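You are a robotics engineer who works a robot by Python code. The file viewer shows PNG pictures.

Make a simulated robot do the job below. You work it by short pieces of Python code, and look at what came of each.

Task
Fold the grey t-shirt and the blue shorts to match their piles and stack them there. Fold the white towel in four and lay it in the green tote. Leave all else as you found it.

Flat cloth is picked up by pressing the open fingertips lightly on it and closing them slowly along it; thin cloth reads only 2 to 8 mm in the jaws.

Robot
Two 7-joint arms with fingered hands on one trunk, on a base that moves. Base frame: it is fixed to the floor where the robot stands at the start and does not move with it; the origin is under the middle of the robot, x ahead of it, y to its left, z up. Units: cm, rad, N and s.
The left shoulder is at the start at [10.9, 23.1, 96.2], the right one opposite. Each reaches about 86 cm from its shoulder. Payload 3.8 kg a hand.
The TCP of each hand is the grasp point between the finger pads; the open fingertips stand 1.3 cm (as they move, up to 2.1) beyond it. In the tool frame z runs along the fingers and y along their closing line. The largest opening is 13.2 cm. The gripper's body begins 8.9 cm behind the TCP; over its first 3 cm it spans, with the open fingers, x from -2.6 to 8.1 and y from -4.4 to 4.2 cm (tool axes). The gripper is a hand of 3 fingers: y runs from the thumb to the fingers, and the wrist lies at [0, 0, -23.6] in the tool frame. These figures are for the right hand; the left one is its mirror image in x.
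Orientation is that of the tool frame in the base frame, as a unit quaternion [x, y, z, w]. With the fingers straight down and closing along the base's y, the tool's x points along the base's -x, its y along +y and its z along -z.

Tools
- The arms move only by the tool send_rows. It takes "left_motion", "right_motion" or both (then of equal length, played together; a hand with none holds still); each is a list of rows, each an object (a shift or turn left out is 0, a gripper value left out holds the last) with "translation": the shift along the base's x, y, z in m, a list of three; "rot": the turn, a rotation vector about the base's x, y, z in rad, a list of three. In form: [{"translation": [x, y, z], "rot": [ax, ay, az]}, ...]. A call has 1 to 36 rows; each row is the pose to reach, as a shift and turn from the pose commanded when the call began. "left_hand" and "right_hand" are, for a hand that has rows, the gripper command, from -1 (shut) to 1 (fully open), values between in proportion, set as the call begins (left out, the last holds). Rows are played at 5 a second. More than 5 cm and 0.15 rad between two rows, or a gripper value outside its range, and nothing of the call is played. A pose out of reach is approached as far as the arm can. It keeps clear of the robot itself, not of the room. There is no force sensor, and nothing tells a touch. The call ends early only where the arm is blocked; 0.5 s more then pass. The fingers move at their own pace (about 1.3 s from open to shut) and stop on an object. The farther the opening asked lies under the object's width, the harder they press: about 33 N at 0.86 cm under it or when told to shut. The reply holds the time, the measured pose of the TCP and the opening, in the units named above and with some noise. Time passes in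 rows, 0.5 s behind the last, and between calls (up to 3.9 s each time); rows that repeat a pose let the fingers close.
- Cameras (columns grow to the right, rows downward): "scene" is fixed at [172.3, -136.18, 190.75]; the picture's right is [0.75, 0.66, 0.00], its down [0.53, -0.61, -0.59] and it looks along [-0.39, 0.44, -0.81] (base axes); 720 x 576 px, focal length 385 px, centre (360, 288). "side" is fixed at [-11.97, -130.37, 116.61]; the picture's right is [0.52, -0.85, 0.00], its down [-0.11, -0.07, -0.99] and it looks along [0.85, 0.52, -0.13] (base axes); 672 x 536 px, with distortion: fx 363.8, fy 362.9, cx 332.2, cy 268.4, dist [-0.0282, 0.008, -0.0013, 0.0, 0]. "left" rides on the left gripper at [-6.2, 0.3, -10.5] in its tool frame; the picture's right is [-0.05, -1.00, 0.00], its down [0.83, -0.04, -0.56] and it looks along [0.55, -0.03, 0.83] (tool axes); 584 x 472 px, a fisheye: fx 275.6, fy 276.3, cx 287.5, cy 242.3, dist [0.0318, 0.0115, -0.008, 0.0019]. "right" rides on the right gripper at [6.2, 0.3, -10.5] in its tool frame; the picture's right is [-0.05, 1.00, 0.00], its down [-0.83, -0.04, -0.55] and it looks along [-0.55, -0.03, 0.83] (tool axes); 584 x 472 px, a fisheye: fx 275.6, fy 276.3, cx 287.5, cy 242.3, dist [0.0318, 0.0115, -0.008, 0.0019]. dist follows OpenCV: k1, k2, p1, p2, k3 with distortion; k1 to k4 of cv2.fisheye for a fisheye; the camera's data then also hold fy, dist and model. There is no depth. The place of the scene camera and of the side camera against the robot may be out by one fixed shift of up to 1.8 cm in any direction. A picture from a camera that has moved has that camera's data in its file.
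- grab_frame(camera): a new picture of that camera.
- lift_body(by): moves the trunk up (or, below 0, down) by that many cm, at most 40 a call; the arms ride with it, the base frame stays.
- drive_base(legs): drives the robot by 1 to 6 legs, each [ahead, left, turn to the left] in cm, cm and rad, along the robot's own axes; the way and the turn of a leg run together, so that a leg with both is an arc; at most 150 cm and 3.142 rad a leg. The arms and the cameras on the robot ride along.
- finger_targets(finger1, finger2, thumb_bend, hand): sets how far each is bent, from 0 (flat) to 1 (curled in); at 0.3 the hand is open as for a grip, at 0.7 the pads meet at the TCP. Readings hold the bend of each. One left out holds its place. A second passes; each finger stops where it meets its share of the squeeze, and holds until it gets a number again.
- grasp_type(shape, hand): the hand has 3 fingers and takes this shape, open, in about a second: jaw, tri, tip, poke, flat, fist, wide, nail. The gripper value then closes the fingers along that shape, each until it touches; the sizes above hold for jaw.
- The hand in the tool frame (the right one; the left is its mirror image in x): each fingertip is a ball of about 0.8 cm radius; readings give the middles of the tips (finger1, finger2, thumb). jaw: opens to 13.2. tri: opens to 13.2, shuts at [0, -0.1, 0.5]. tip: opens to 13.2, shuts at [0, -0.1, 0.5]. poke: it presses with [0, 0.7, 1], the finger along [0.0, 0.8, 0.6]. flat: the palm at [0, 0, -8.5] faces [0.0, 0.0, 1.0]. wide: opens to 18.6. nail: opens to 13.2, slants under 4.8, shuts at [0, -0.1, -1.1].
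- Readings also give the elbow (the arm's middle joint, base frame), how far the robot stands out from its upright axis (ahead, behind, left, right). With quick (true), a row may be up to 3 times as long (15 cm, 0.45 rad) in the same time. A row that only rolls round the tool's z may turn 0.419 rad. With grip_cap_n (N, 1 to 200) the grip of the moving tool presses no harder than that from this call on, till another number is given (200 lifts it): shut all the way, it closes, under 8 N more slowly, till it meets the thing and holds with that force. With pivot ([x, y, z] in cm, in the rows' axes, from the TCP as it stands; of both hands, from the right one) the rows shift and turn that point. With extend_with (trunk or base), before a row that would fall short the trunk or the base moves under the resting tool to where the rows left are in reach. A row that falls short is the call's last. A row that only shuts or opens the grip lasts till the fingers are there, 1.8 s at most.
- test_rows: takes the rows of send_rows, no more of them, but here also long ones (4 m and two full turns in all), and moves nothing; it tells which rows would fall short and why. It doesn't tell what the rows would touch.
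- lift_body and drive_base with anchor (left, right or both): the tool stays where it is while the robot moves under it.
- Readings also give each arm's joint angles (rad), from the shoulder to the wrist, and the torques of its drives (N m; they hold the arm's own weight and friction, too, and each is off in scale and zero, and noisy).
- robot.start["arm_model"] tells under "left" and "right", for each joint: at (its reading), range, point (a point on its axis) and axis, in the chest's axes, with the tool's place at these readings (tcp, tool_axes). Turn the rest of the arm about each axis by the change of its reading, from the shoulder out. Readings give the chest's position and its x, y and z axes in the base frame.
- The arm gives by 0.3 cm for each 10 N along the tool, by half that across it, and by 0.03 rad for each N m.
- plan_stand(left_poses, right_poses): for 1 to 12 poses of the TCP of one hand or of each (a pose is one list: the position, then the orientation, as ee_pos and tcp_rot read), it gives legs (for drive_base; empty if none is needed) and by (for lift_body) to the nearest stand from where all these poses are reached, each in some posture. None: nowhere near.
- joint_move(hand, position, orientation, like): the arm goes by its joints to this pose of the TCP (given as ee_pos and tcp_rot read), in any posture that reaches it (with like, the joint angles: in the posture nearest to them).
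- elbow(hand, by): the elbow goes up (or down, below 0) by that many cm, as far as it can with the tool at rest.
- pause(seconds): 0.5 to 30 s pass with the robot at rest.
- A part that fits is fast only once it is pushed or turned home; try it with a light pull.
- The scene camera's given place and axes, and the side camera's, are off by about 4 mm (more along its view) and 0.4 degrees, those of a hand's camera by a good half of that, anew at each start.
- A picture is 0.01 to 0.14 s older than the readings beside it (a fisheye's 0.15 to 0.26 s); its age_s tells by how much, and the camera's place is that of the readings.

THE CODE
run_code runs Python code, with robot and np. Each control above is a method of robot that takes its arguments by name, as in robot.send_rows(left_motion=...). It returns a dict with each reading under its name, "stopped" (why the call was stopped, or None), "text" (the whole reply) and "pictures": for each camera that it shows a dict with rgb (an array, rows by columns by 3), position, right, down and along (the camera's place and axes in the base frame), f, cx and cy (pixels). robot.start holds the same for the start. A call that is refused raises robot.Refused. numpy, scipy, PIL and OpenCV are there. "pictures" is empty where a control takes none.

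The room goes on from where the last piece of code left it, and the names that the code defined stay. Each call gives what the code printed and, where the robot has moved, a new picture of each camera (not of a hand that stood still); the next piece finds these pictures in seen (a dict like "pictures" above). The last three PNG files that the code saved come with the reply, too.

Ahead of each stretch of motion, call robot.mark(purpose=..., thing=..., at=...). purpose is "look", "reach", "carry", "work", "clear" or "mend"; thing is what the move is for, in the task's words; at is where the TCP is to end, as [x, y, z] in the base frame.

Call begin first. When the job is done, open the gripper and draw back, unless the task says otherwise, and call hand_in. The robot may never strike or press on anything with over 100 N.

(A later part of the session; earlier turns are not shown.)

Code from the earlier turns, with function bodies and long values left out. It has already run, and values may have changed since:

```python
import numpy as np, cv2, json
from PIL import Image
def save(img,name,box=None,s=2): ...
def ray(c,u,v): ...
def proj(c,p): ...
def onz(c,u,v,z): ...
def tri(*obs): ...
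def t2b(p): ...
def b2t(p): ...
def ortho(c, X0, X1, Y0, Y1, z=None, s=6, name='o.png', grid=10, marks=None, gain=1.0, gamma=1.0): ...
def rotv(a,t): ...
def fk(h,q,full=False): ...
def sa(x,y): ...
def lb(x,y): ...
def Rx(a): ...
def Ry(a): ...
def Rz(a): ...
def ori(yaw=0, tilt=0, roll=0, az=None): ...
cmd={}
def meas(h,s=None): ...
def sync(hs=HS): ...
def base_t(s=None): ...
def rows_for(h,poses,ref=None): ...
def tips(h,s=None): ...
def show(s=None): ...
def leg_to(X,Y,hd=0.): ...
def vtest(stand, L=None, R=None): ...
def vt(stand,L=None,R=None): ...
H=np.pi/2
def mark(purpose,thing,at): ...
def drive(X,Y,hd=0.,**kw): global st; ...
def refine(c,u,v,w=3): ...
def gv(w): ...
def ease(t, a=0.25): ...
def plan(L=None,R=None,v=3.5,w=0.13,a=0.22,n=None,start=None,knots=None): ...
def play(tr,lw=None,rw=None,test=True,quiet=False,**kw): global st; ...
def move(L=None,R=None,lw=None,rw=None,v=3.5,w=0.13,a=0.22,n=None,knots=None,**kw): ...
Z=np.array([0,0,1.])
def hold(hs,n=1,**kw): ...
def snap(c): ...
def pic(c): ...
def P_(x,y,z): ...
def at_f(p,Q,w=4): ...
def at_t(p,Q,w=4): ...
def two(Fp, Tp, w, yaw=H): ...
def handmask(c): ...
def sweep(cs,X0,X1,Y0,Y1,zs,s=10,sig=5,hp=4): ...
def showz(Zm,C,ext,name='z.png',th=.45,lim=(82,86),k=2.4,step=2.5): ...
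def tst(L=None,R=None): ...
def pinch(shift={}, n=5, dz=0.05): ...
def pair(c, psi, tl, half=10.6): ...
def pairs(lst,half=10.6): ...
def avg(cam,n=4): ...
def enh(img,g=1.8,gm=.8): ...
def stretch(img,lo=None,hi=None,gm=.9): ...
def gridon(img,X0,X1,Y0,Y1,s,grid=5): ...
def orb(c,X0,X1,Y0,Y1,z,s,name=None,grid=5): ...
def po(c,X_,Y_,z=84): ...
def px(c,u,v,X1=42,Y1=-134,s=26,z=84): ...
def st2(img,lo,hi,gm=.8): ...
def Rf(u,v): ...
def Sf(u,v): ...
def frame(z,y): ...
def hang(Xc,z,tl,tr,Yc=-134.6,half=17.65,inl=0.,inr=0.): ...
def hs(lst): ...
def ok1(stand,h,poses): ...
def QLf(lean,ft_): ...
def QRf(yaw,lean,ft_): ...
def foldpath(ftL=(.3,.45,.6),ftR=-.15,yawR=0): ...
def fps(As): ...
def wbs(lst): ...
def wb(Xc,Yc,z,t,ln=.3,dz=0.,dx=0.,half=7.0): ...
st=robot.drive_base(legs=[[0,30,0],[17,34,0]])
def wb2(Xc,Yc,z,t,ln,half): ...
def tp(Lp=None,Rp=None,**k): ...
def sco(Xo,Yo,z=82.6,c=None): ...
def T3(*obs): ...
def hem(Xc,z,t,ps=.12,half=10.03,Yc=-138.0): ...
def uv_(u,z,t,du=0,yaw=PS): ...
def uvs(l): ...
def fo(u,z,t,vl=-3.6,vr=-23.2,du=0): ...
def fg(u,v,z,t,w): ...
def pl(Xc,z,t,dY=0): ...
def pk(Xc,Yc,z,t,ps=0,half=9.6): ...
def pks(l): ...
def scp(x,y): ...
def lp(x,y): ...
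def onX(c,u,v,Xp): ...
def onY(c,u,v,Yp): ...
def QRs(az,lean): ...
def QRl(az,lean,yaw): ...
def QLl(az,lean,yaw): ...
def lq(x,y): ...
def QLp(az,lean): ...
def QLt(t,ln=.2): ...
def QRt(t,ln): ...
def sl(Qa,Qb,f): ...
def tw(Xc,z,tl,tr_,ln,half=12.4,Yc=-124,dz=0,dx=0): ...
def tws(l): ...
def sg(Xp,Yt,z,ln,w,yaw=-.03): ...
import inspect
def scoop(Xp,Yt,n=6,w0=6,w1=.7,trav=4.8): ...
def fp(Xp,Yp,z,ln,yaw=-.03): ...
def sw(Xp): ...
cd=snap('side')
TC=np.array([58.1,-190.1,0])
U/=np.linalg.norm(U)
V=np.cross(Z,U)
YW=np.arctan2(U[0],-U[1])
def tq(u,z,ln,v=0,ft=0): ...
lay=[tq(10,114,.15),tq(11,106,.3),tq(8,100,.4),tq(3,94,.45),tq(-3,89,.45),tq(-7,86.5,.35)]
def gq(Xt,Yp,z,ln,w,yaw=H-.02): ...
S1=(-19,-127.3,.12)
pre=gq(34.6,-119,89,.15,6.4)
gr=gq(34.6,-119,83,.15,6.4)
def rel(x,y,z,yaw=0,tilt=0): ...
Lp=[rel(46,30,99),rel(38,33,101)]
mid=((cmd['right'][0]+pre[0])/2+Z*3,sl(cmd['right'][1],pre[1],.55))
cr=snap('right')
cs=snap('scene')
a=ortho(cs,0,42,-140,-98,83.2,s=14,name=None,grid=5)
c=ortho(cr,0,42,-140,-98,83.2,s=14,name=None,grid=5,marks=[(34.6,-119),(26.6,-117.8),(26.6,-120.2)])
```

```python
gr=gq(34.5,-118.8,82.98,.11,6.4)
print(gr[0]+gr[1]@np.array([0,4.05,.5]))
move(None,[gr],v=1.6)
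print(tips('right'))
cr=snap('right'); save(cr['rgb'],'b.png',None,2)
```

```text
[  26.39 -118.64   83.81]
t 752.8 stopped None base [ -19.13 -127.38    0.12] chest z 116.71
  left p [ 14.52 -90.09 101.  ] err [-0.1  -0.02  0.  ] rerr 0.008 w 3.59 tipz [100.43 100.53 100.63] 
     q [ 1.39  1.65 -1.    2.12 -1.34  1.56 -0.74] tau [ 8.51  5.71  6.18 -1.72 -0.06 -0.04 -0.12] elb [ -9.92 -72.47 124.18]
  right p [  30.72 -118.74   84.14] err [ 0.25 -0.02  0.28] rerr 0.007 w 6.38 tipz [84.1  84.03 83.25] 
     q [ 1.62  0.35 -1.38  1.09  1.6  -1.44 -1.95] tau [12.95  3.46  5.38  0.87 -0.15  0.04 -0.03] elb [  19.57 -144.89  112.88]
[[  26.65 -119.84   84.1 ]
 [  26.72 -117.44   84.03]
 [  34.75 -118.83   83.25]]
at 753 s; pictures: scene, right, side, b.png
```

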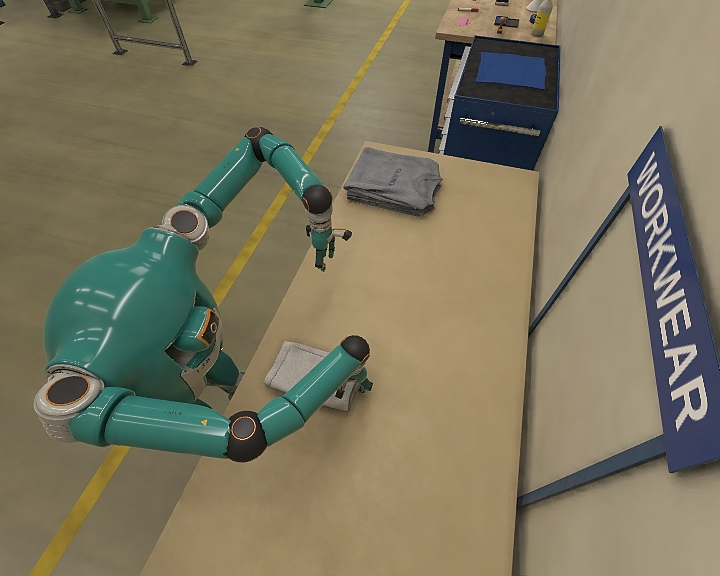

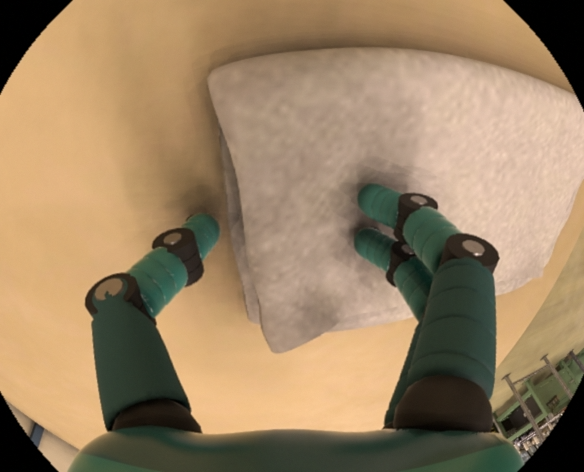

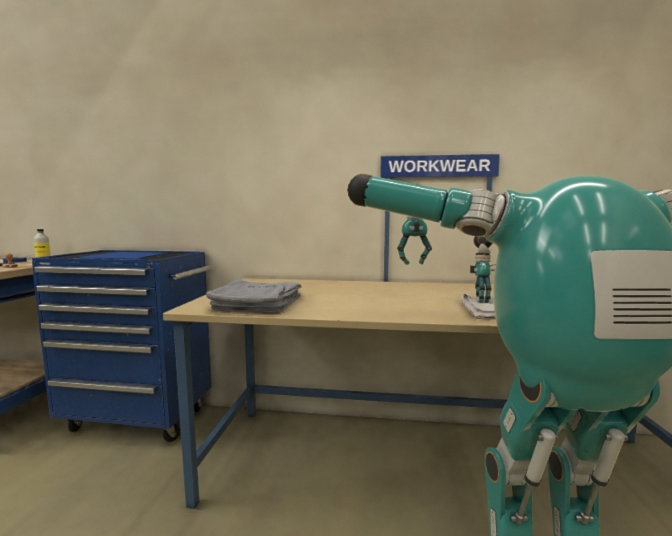

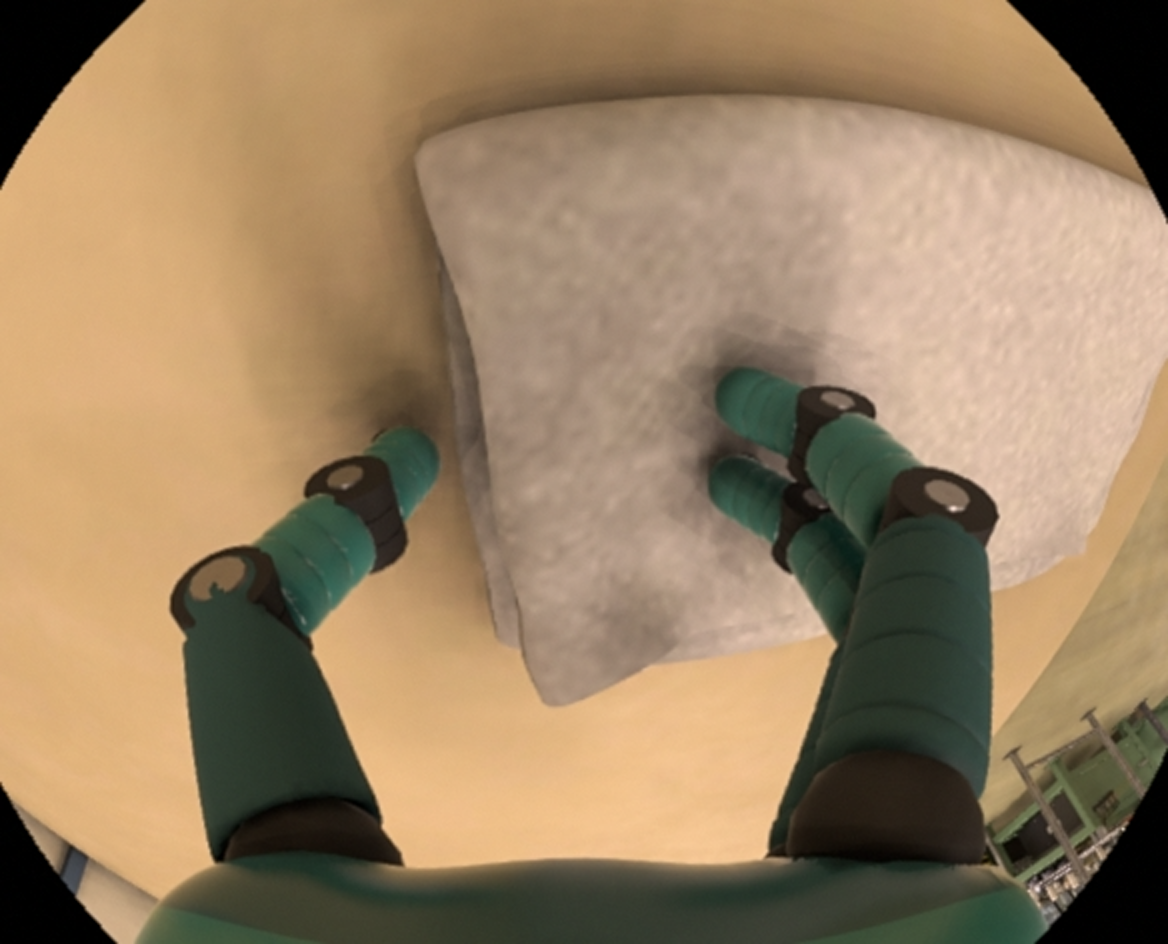

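```python
rows=[]; n=10
for i in range(1,n+1):
    f=i/n; w=6.4-4.9*f; d=w+1.75
    zt=82.98-.16*min(1,3*f); zf=83.83+.12*f
    ln=np.arcsin((zf-zt+.07)/d); ln=min(ln,.3)
    rows.append(gq(26.4+d*np.cos(ln)+.15*f,-118.8,zt,ln,w))
    print(rows[-1][0],round(ln,2))
play({'right':rows},quiet=True,rw=0,grip_cap_n=7)
print(st['right_width'],tips('right'))
hold(['right'],1,grip_cap_n=25,rw=0)
print(tips('right'))
cr=snap('right'); save(cr['rgb'],'b.png',None,2)
cd=snap('side'); save(cd['rgb'],'a.png',(440,250,520,330),10)
```

```text
[  30.24 -118.72   83.85] 0.13
[  30.02 -118.73   83.83] 0.15
[  29.79 -118.74   83.81] 0.17
[  29.56 -118.74   83.81] 0.18
[  29.33 -118.75   83.82] 0.2
[  29.1  -118.75   83.82] 0.22
[  28.87 -118.76   83.82] 0.25
[  28.65 -118.76   83.83] 0.28
[  28.43 -118.77   83.79] 0.3
[  28.21 -118.77   83.72] 0.3
1.36 [[  26.77 -119.72   83.89]
 [  26.64 -117.21   83.99]
 [  29.97 -118.64   83.03]]
t 756.0 stopped None base [ -19.13 -127.38    0.12] chest z 116.62
  left p [ 14.48 -90.11 101.04] err [-0.14 -0.04  0.04] rerr 0.008 w 3.59 tipz [100.47 100.57 100.67] 
     q [ 1.39  1.65 -1.    2.12 -1.33  1.56 -0.74] tau [ 9.2   6.63  6.2  -1.55 -0.07  0.   -0.14] elb [ -9.92 -72.47 124.18]
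  right p [  28.25 -118.58   84.  ] err [0.04 0.2  0.28] rerr 0.007 w 1.68 tipz [84.01 84.04 83.42] 
     q [ 1.59  0.29 -1.32  0.93  1.72 -1.56 -2.06] tau [13.52  4.49  4.69  1.84 -0.98  0.4  -0.01] elb [  19.15 -143.52  111.31]
[[  26.81 -119.71   84.01]
 [  26.91 -117.36   84.04]
 [  29.29 -118.68   83.42]]
at 756 s; pictures: scene, right, side, b.png, a.png
```

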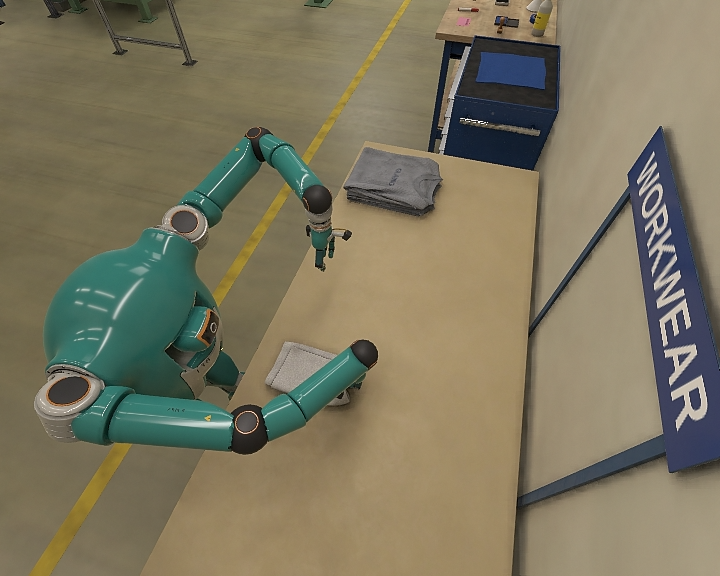

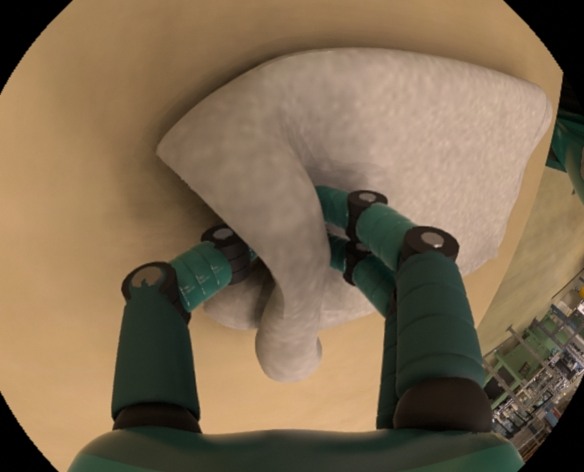

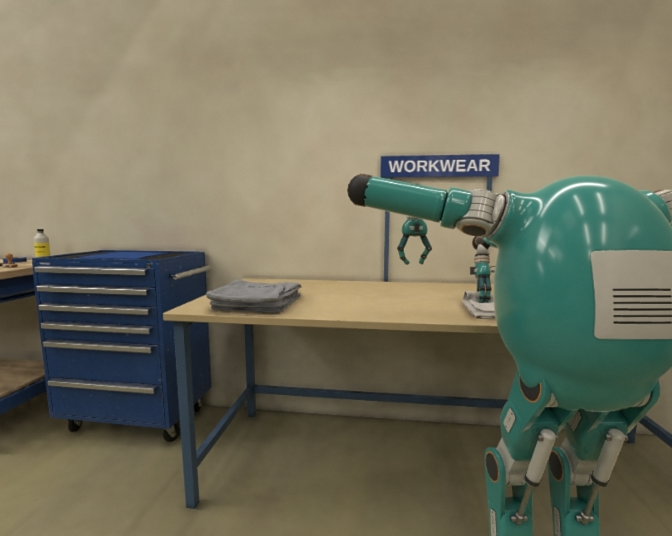

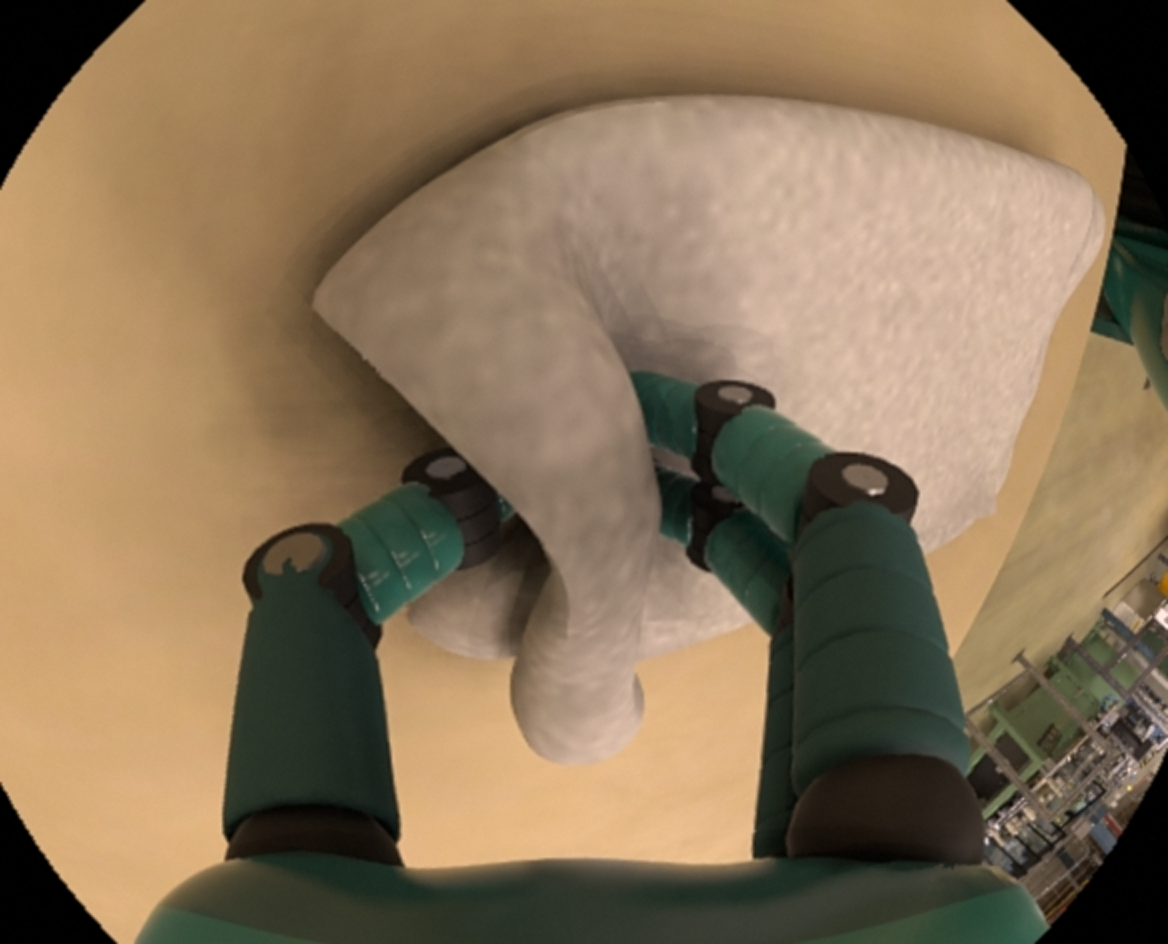

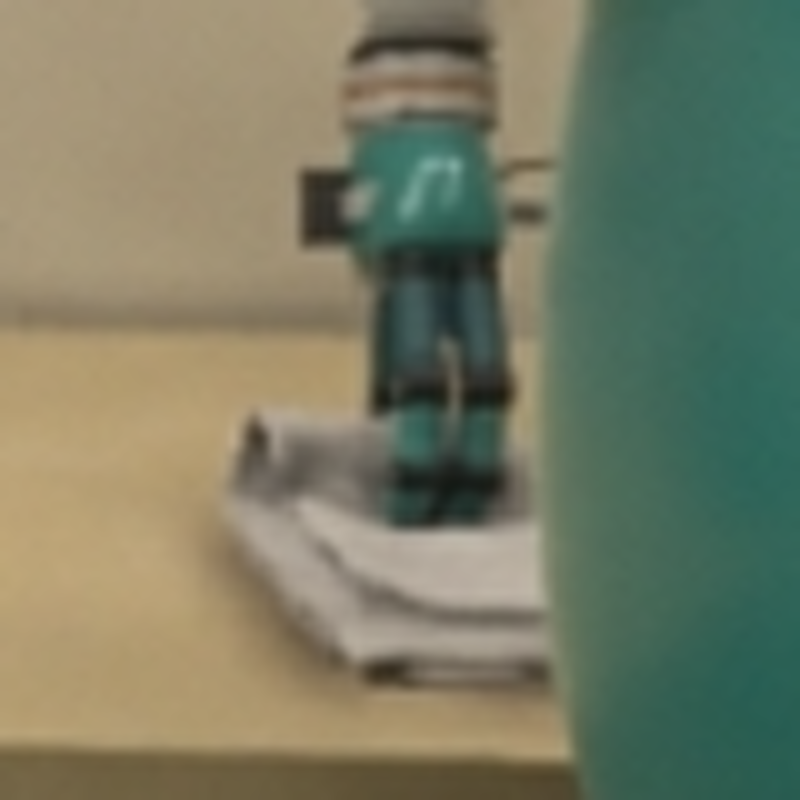

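```python
mark('carry','white towel',tq(-7,86.5,.35)[0])
p,Q=cmd['right']
move(None,[(p+np.array([-.3,0,5]),Rz(H-.02)@Rx(.2)@ori(0,0))],v=1.5)
cr=snap('right'); save(cr['rgb'],'b.png',None,2)
cl=avg('left',3); save(cl['rgb'],'c.png',(400,0,584,280),5)
cd=avg('side',3); save(cd['rgb'],'a.png',(440,250,520,330),10)
```

```text
t 757.4 stopped None base [ -19.13 -127.38    0.12] chest z 116.69
  left p [ 14.54 -90.09 101.06] err [-0.08 -0.02  0.06] rerr 0.008 w 3.59 tipz [100.49 100.59 100.69] 
     q [ 1.39  1.66 -1.    2.12 -1.33  1.56 -0.74] tau [ 8.47  5.81  6.16 -1.39 -0.05  0.03 -0.09] elb [ -9.92 -72.47 124.18]
  right p [  27.96 -118.84   88.79] err [ 0.05 -0.07  0.07] rerr 0.001 w 1.62 tipz [88.73 88.71 88.32] 
     q [ 1.67  0.4  -1.33  1.17  1.7  -1.54 -1.9 ] tau [15.93  4.39  7.47  1.05  0.08 -0.16 -0.01] elb [  20.36 -145.71  114.62]
at 758 s; pictures: scene, right, side, b.png, c.png, a.png
```

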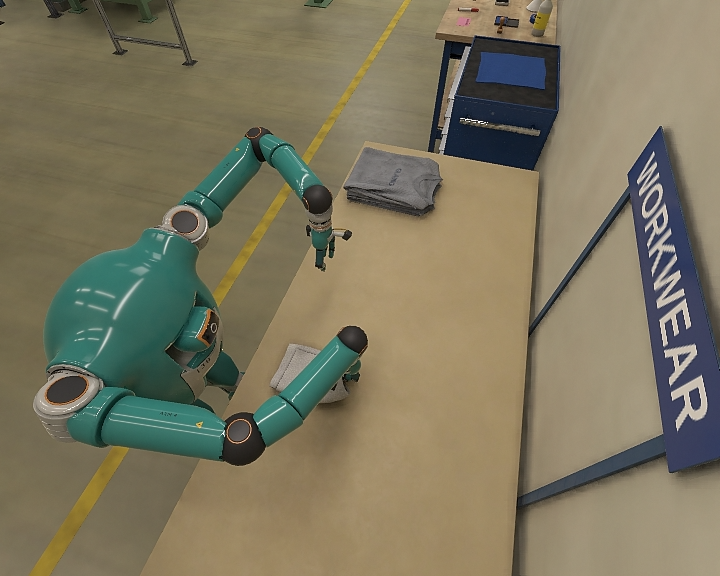

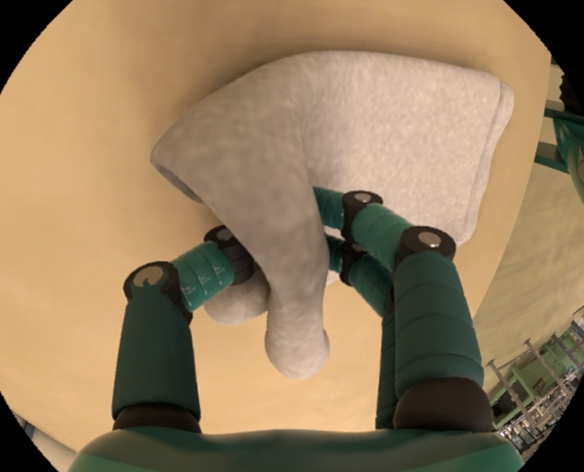

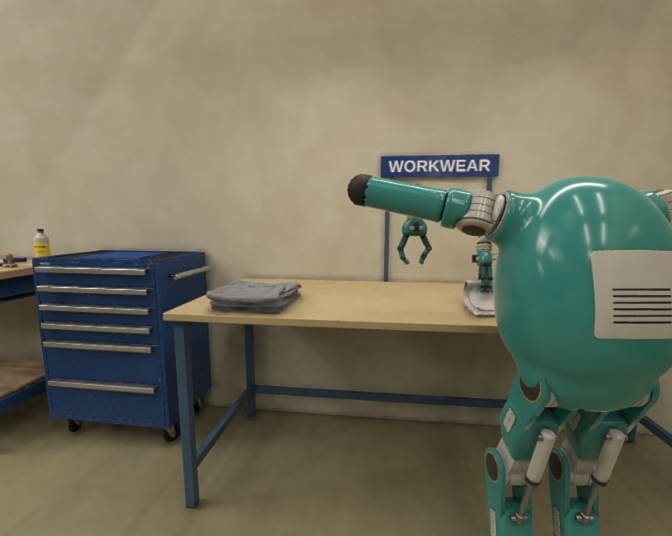

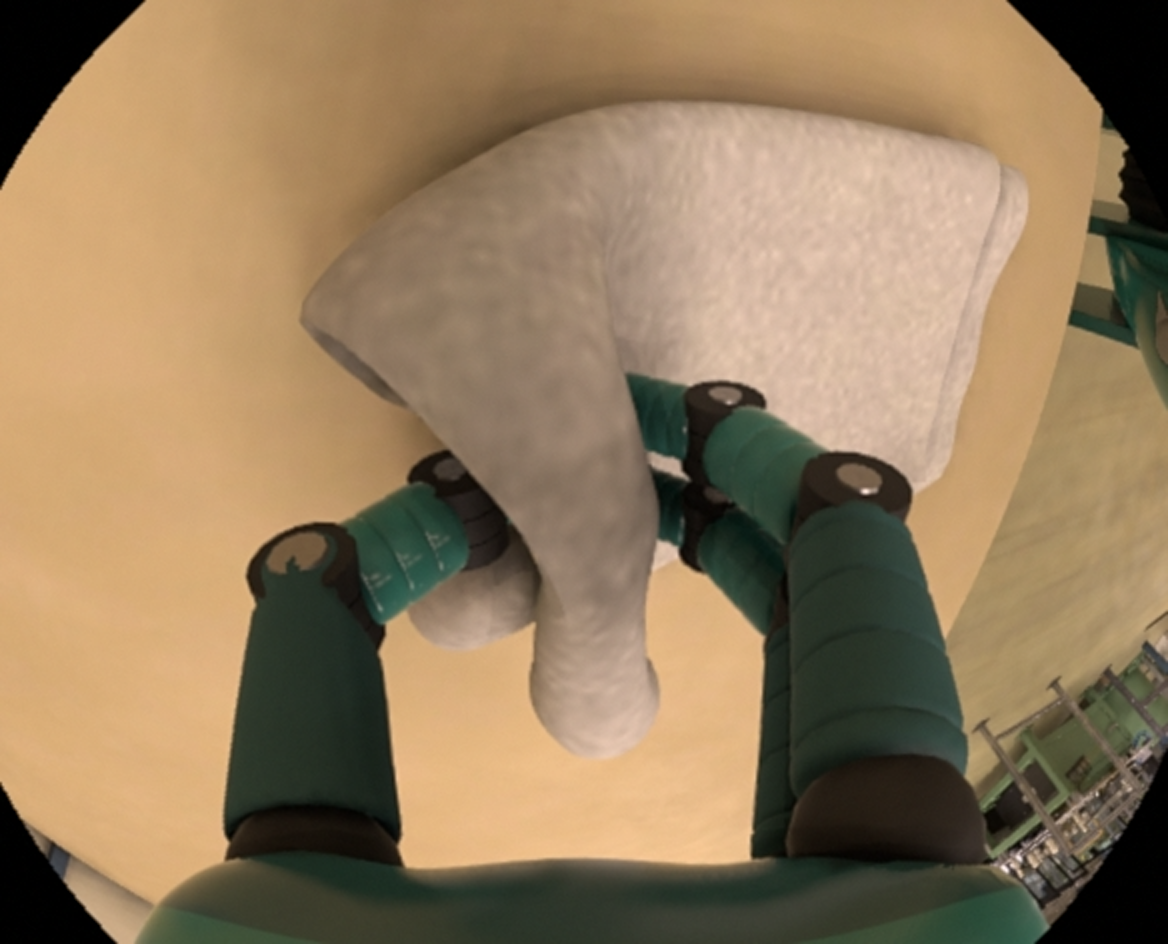

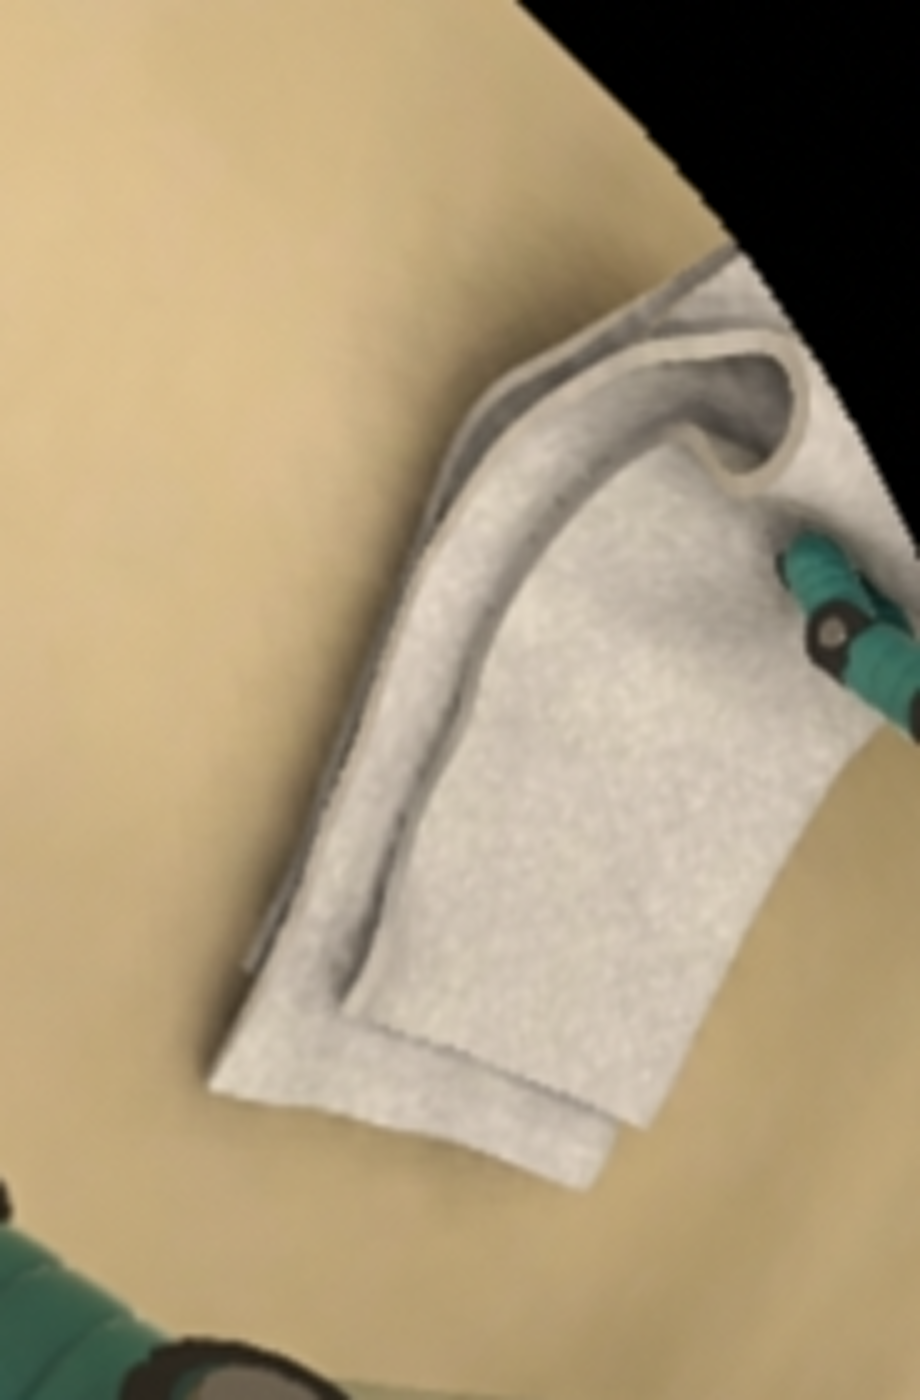

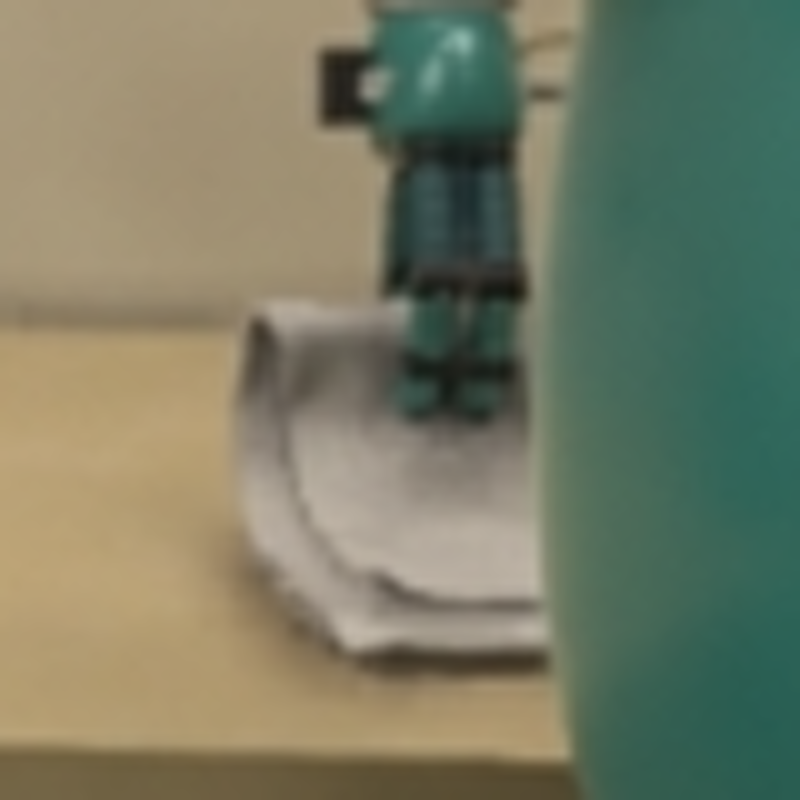

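```python
Rp=[(np.array([25,-118.8,101.]),Rz(H-.02)@Rx(.08)@ori(0,0)),(np.array([24.,-119,115.]),Rz(H-.02)@Rx(0)@ori(0,0))]
print(tp(None,Rp,v=2.5))
move(None,Rp,v=2.5)
cr=snap('right'); save(cr['rgb'],'b.png',None,2)
cs=avg('scene',3); save(cs['rgb'],'c.png',(230,280,410,440),6)
cd=avg('side',3); save(cd['rgb'],'a.png',(440,170,540,330),7)
```

```text
(14, 'every row is in reach')
t 760.8 stopped None base [ -19.13 -127.38    0.12] chest z 116.72
  left p [ 14.57 -90.08 101.07] err [-0.05 -0.01  0.07] rerr 0.008 w 3.59 tipz [100.5 100.6 100.7] 
     q [ 1.39  1.65 -1.    2.12 -1.33  1.56 -0.74] tau [ 8.12  5.97  5.91 -1.65 -0.1  -0.1  -0.13] elb [ -9.92 -72.47 124.18]
  right p [  24.13 -118.82  115.12] err [0.13 0.18 0.12] rerr 0.002 w 1.44 tipz [114.86 114.69 114.81] 
     q [ 2.12  0.57 -1.2   1.38  1.93 -1.78 -1.68] tau [13.48  5.95  6.9  -0.27 -0.15  0.   -0.06] elb [  17.61 -147.41  131.31]
at 763 s; pictures: scene, right, side, b.png, c.png, a.png
```

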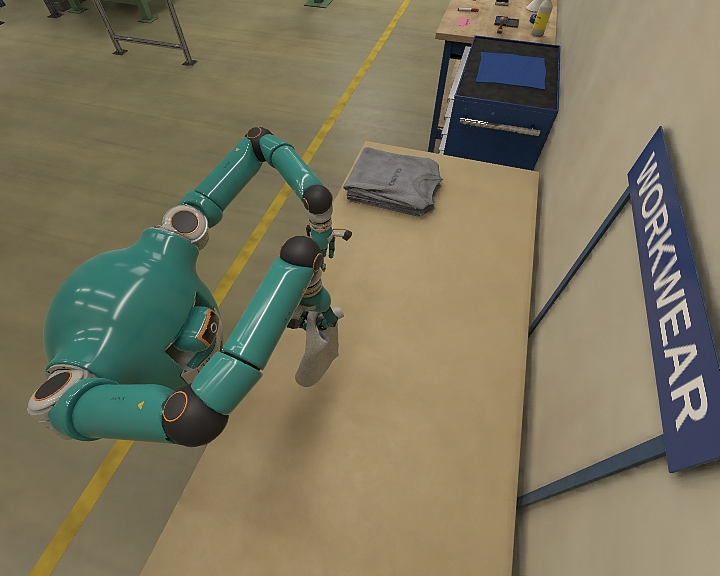

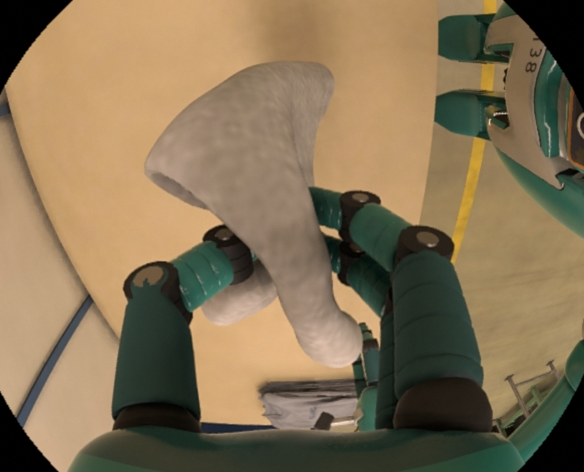

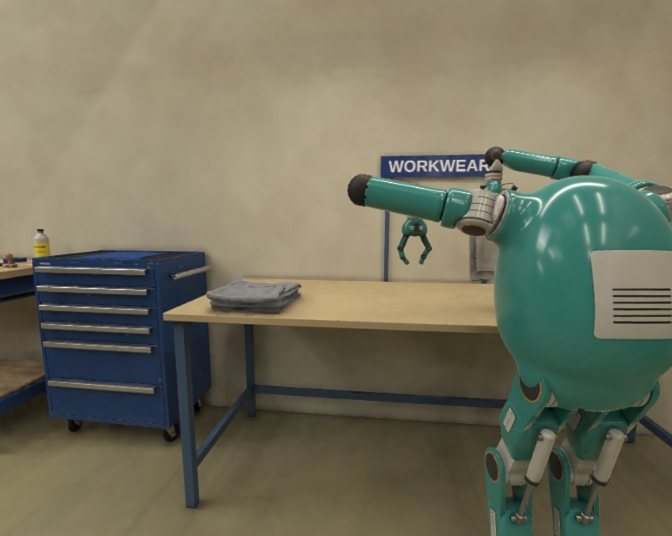

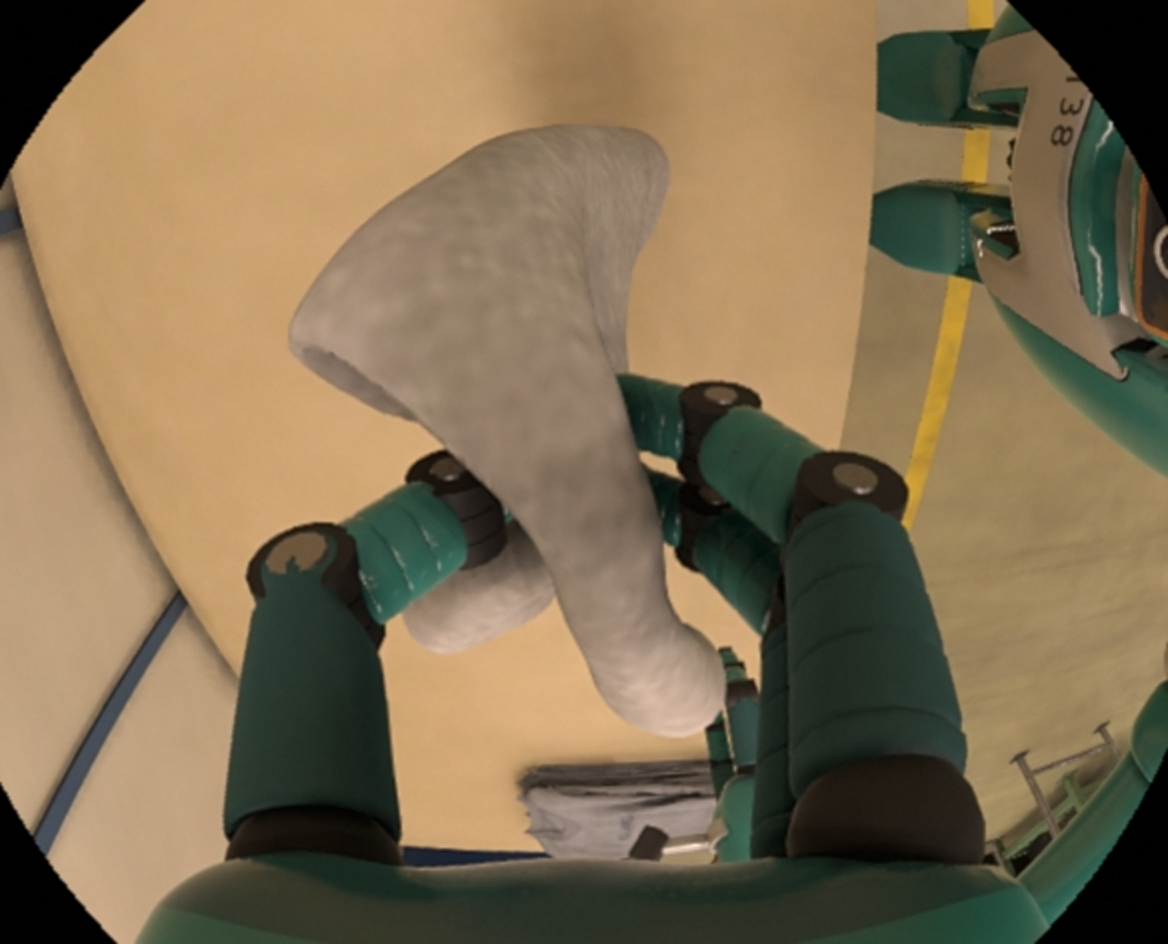

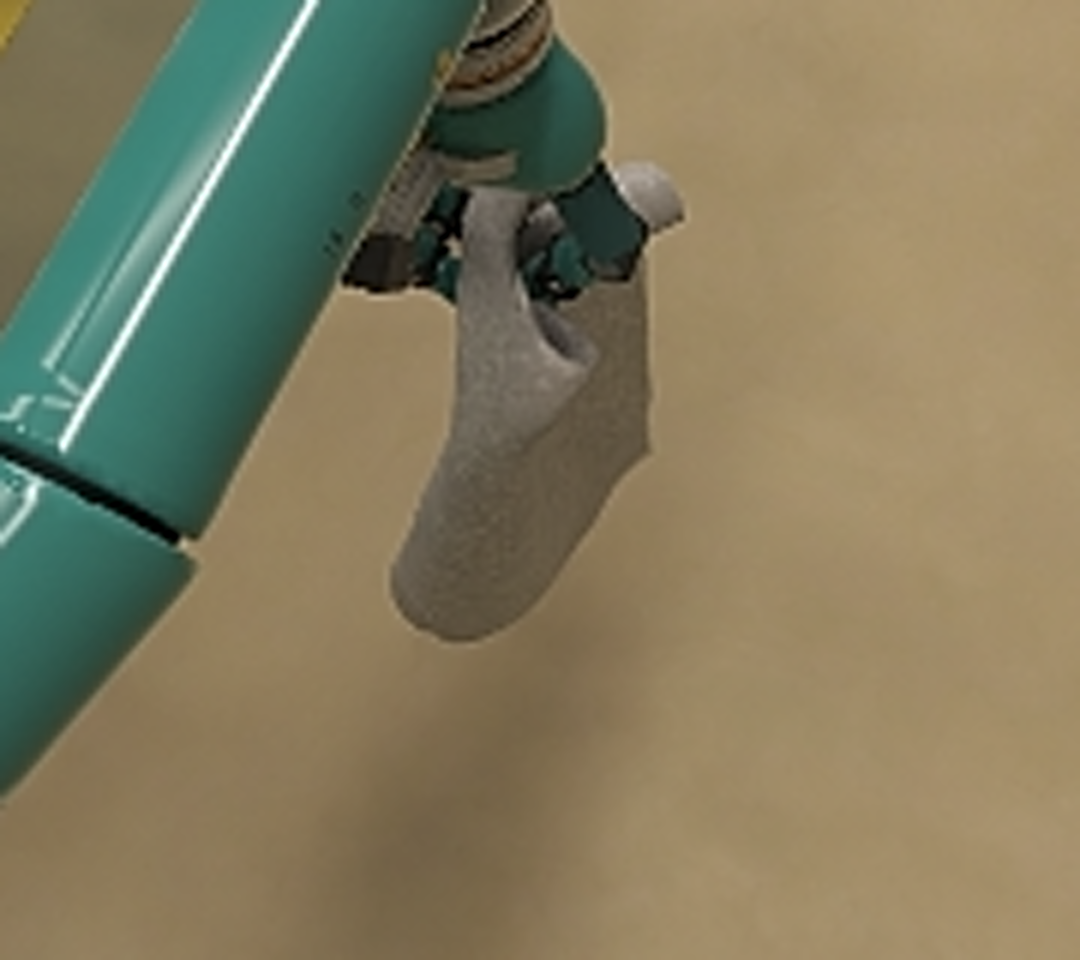

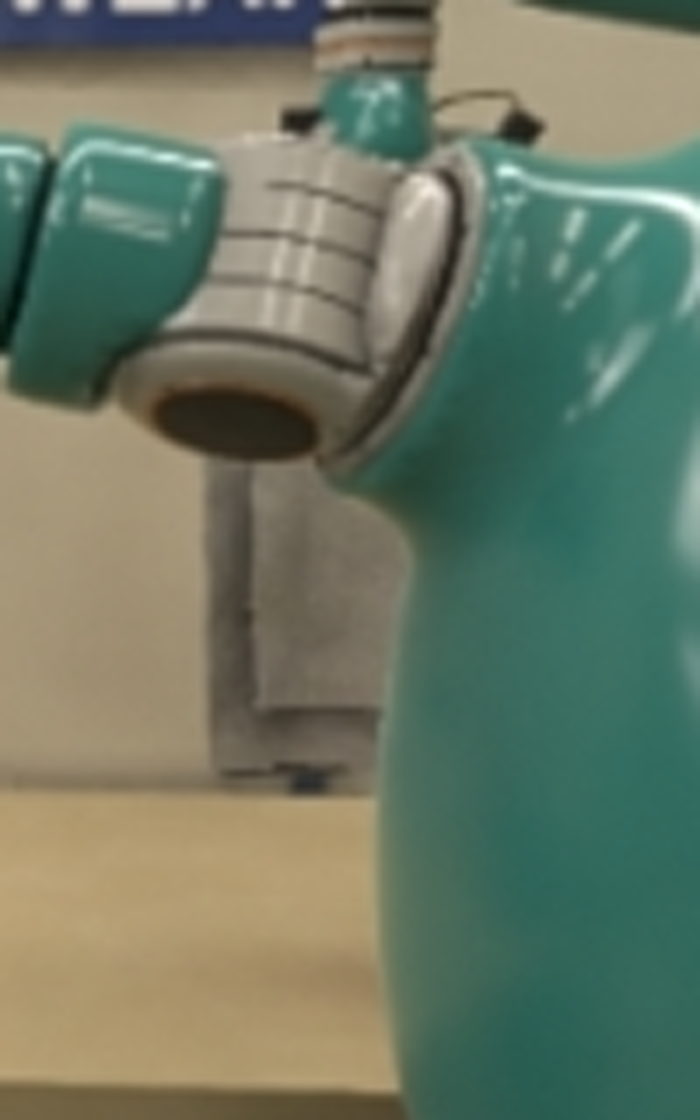

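```python
print(b2t(onX(cd,(474.3,281.4),24)) if False else '')
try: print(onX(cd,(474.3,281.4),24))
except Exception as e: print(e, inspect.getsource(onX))
print(leg_to(-19,-179,.9))
drive(-19,-179,.9)
cr=snap('right'); save(cr['rgb'],'b.png',None,2)
cd=avg('side',3); save(cd['rgb'],'a.png',(470,170,672,370),5)
```

```text
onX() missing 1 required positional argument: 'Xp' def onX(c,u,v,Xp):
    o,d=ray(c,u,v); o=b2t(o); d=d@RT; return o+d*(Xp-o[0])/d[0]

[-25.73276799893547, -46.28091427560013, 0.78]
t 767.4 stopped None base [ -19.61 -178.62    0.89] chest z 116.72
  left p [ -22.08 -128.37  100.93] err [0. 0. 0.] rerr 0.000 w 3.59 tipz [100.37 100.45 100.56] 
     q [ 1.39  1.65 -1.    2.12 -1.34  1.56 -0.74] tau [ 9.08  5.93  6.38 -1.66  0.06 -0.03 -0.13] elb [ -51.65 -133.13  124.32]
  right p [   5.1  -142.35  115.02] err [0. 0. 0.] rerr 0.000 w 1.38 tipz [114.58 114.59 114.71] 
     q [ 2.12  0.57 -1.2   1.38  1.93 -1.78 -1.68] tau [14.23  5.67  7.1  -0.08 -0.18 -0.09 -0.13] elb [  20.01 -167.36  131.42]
at 769 s; pictures: scene, right, left, side, b.png, a.png
```

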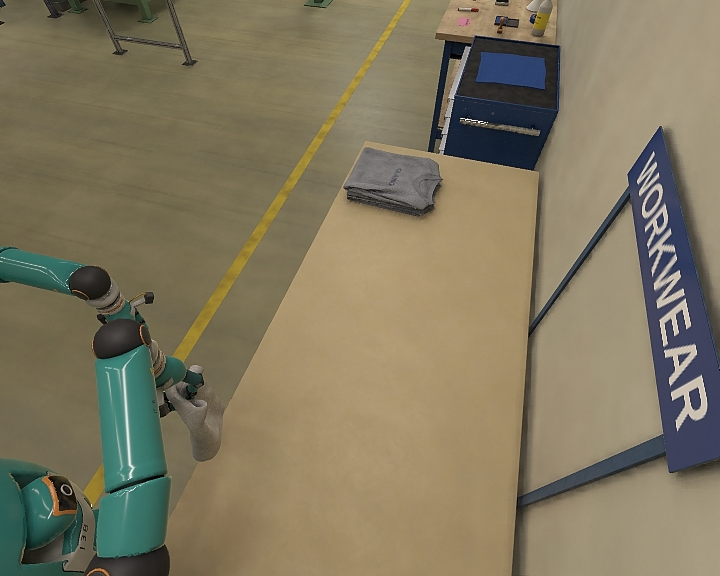

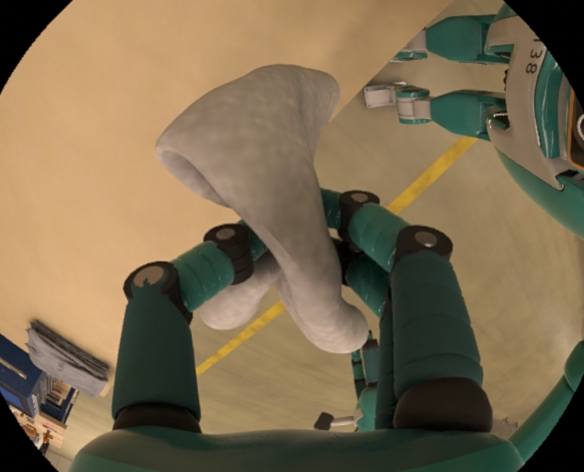

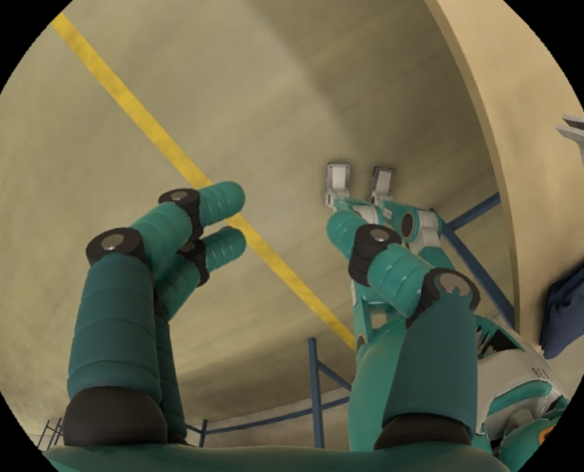

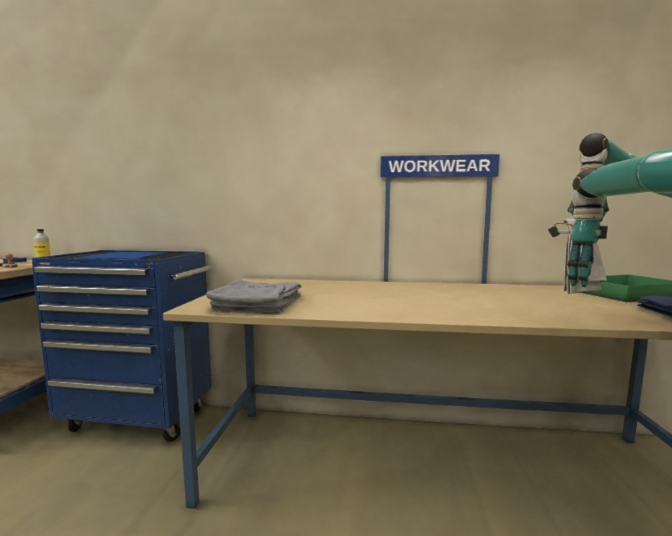

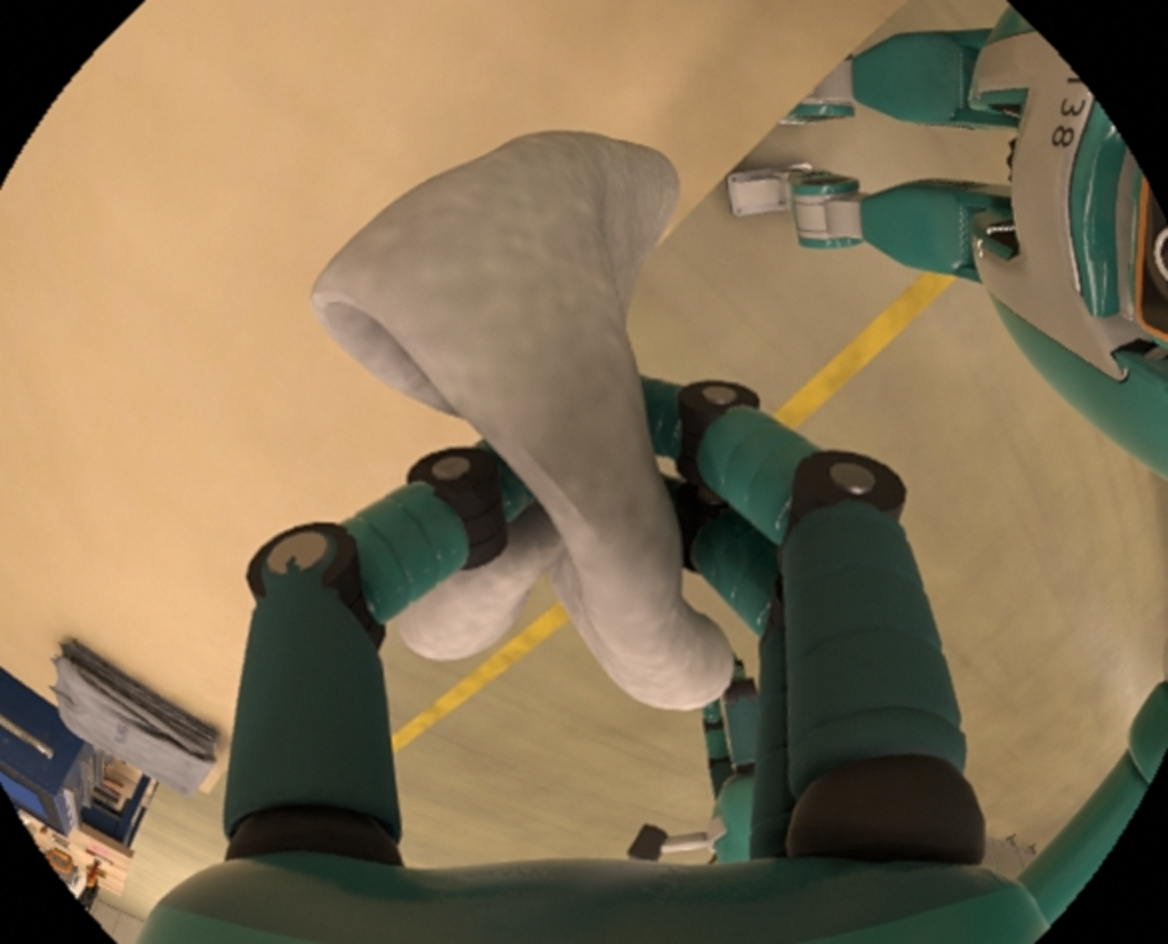

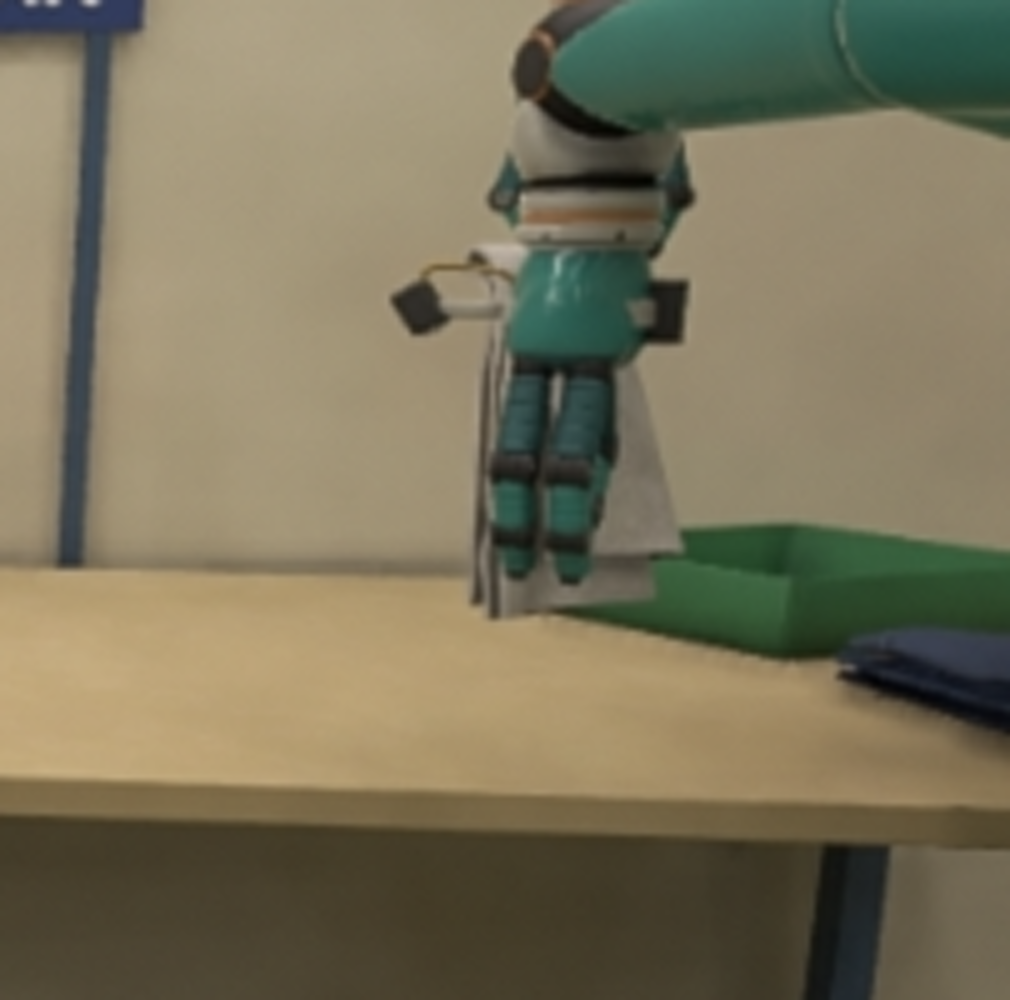

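```python
pb=onX(cd,568,293.4,6.5); print(pb, onX(cd,600.5,289.5,3))
hang=115-pb[2]; print('hang',hang)
zc=max(114.5,89.5+hang+2.5)
end=tq(8,zc,.2,0,.08)
Qs=cmd['right'][1]
Rp=[(np.array([33,-160,zc+.5]),sl(Qs,end[1],.45)),(np.array([52,-179,zc+.3]),sl(Qs,end[1],.85)),end]
print(tp(None,Rp,v=3.8))
move(None,Rp,v=3.8)
cr=snap('right'); save(cr['rgb'],'b.png',None,2)
cd=snap('side'); save(cd['rgb'],'a.png',(540,170,672,330),7)
```

```text
[   6.5  -140.5    92.45] [   3.   -148.43   94.61]
hang 22.548491806277966
(28, 'every row is in reach')
t 775.2 stopped None base [ -19.6  -178.64    0.89] chest z 116.85
  left p [ -21.95 -128.67  100.96] err [ 0.13 -0.3   0.03] rerr 0.000 w 3.59 tipz [100.4  100.48 100.59] 
     q [ 1.39  1.65 -1.01  2.12 -1.34  1.55 -0.74] tau [ 8.93  6.    6.27 -1.53 -0.04  0.   -0.12] elb [ -51.63 -132.76  124.27]
  right p [  61.26 -197.44  114.72] err [-0.04 -0.    0.17] rerr 0.007 w 1.27 tipz [114.13 114.14 114.69] 
     q [ 1.78  1.72 -1.35  0.78  1.45 -1.8  -1.67] tau [ 6.74  2.94  5.38  1.88 -0.4   0.24  0.18] elb [  30.17 -200.75  127.99]
at 777 s; pictures: scene, right, side, b.png, a.png
```

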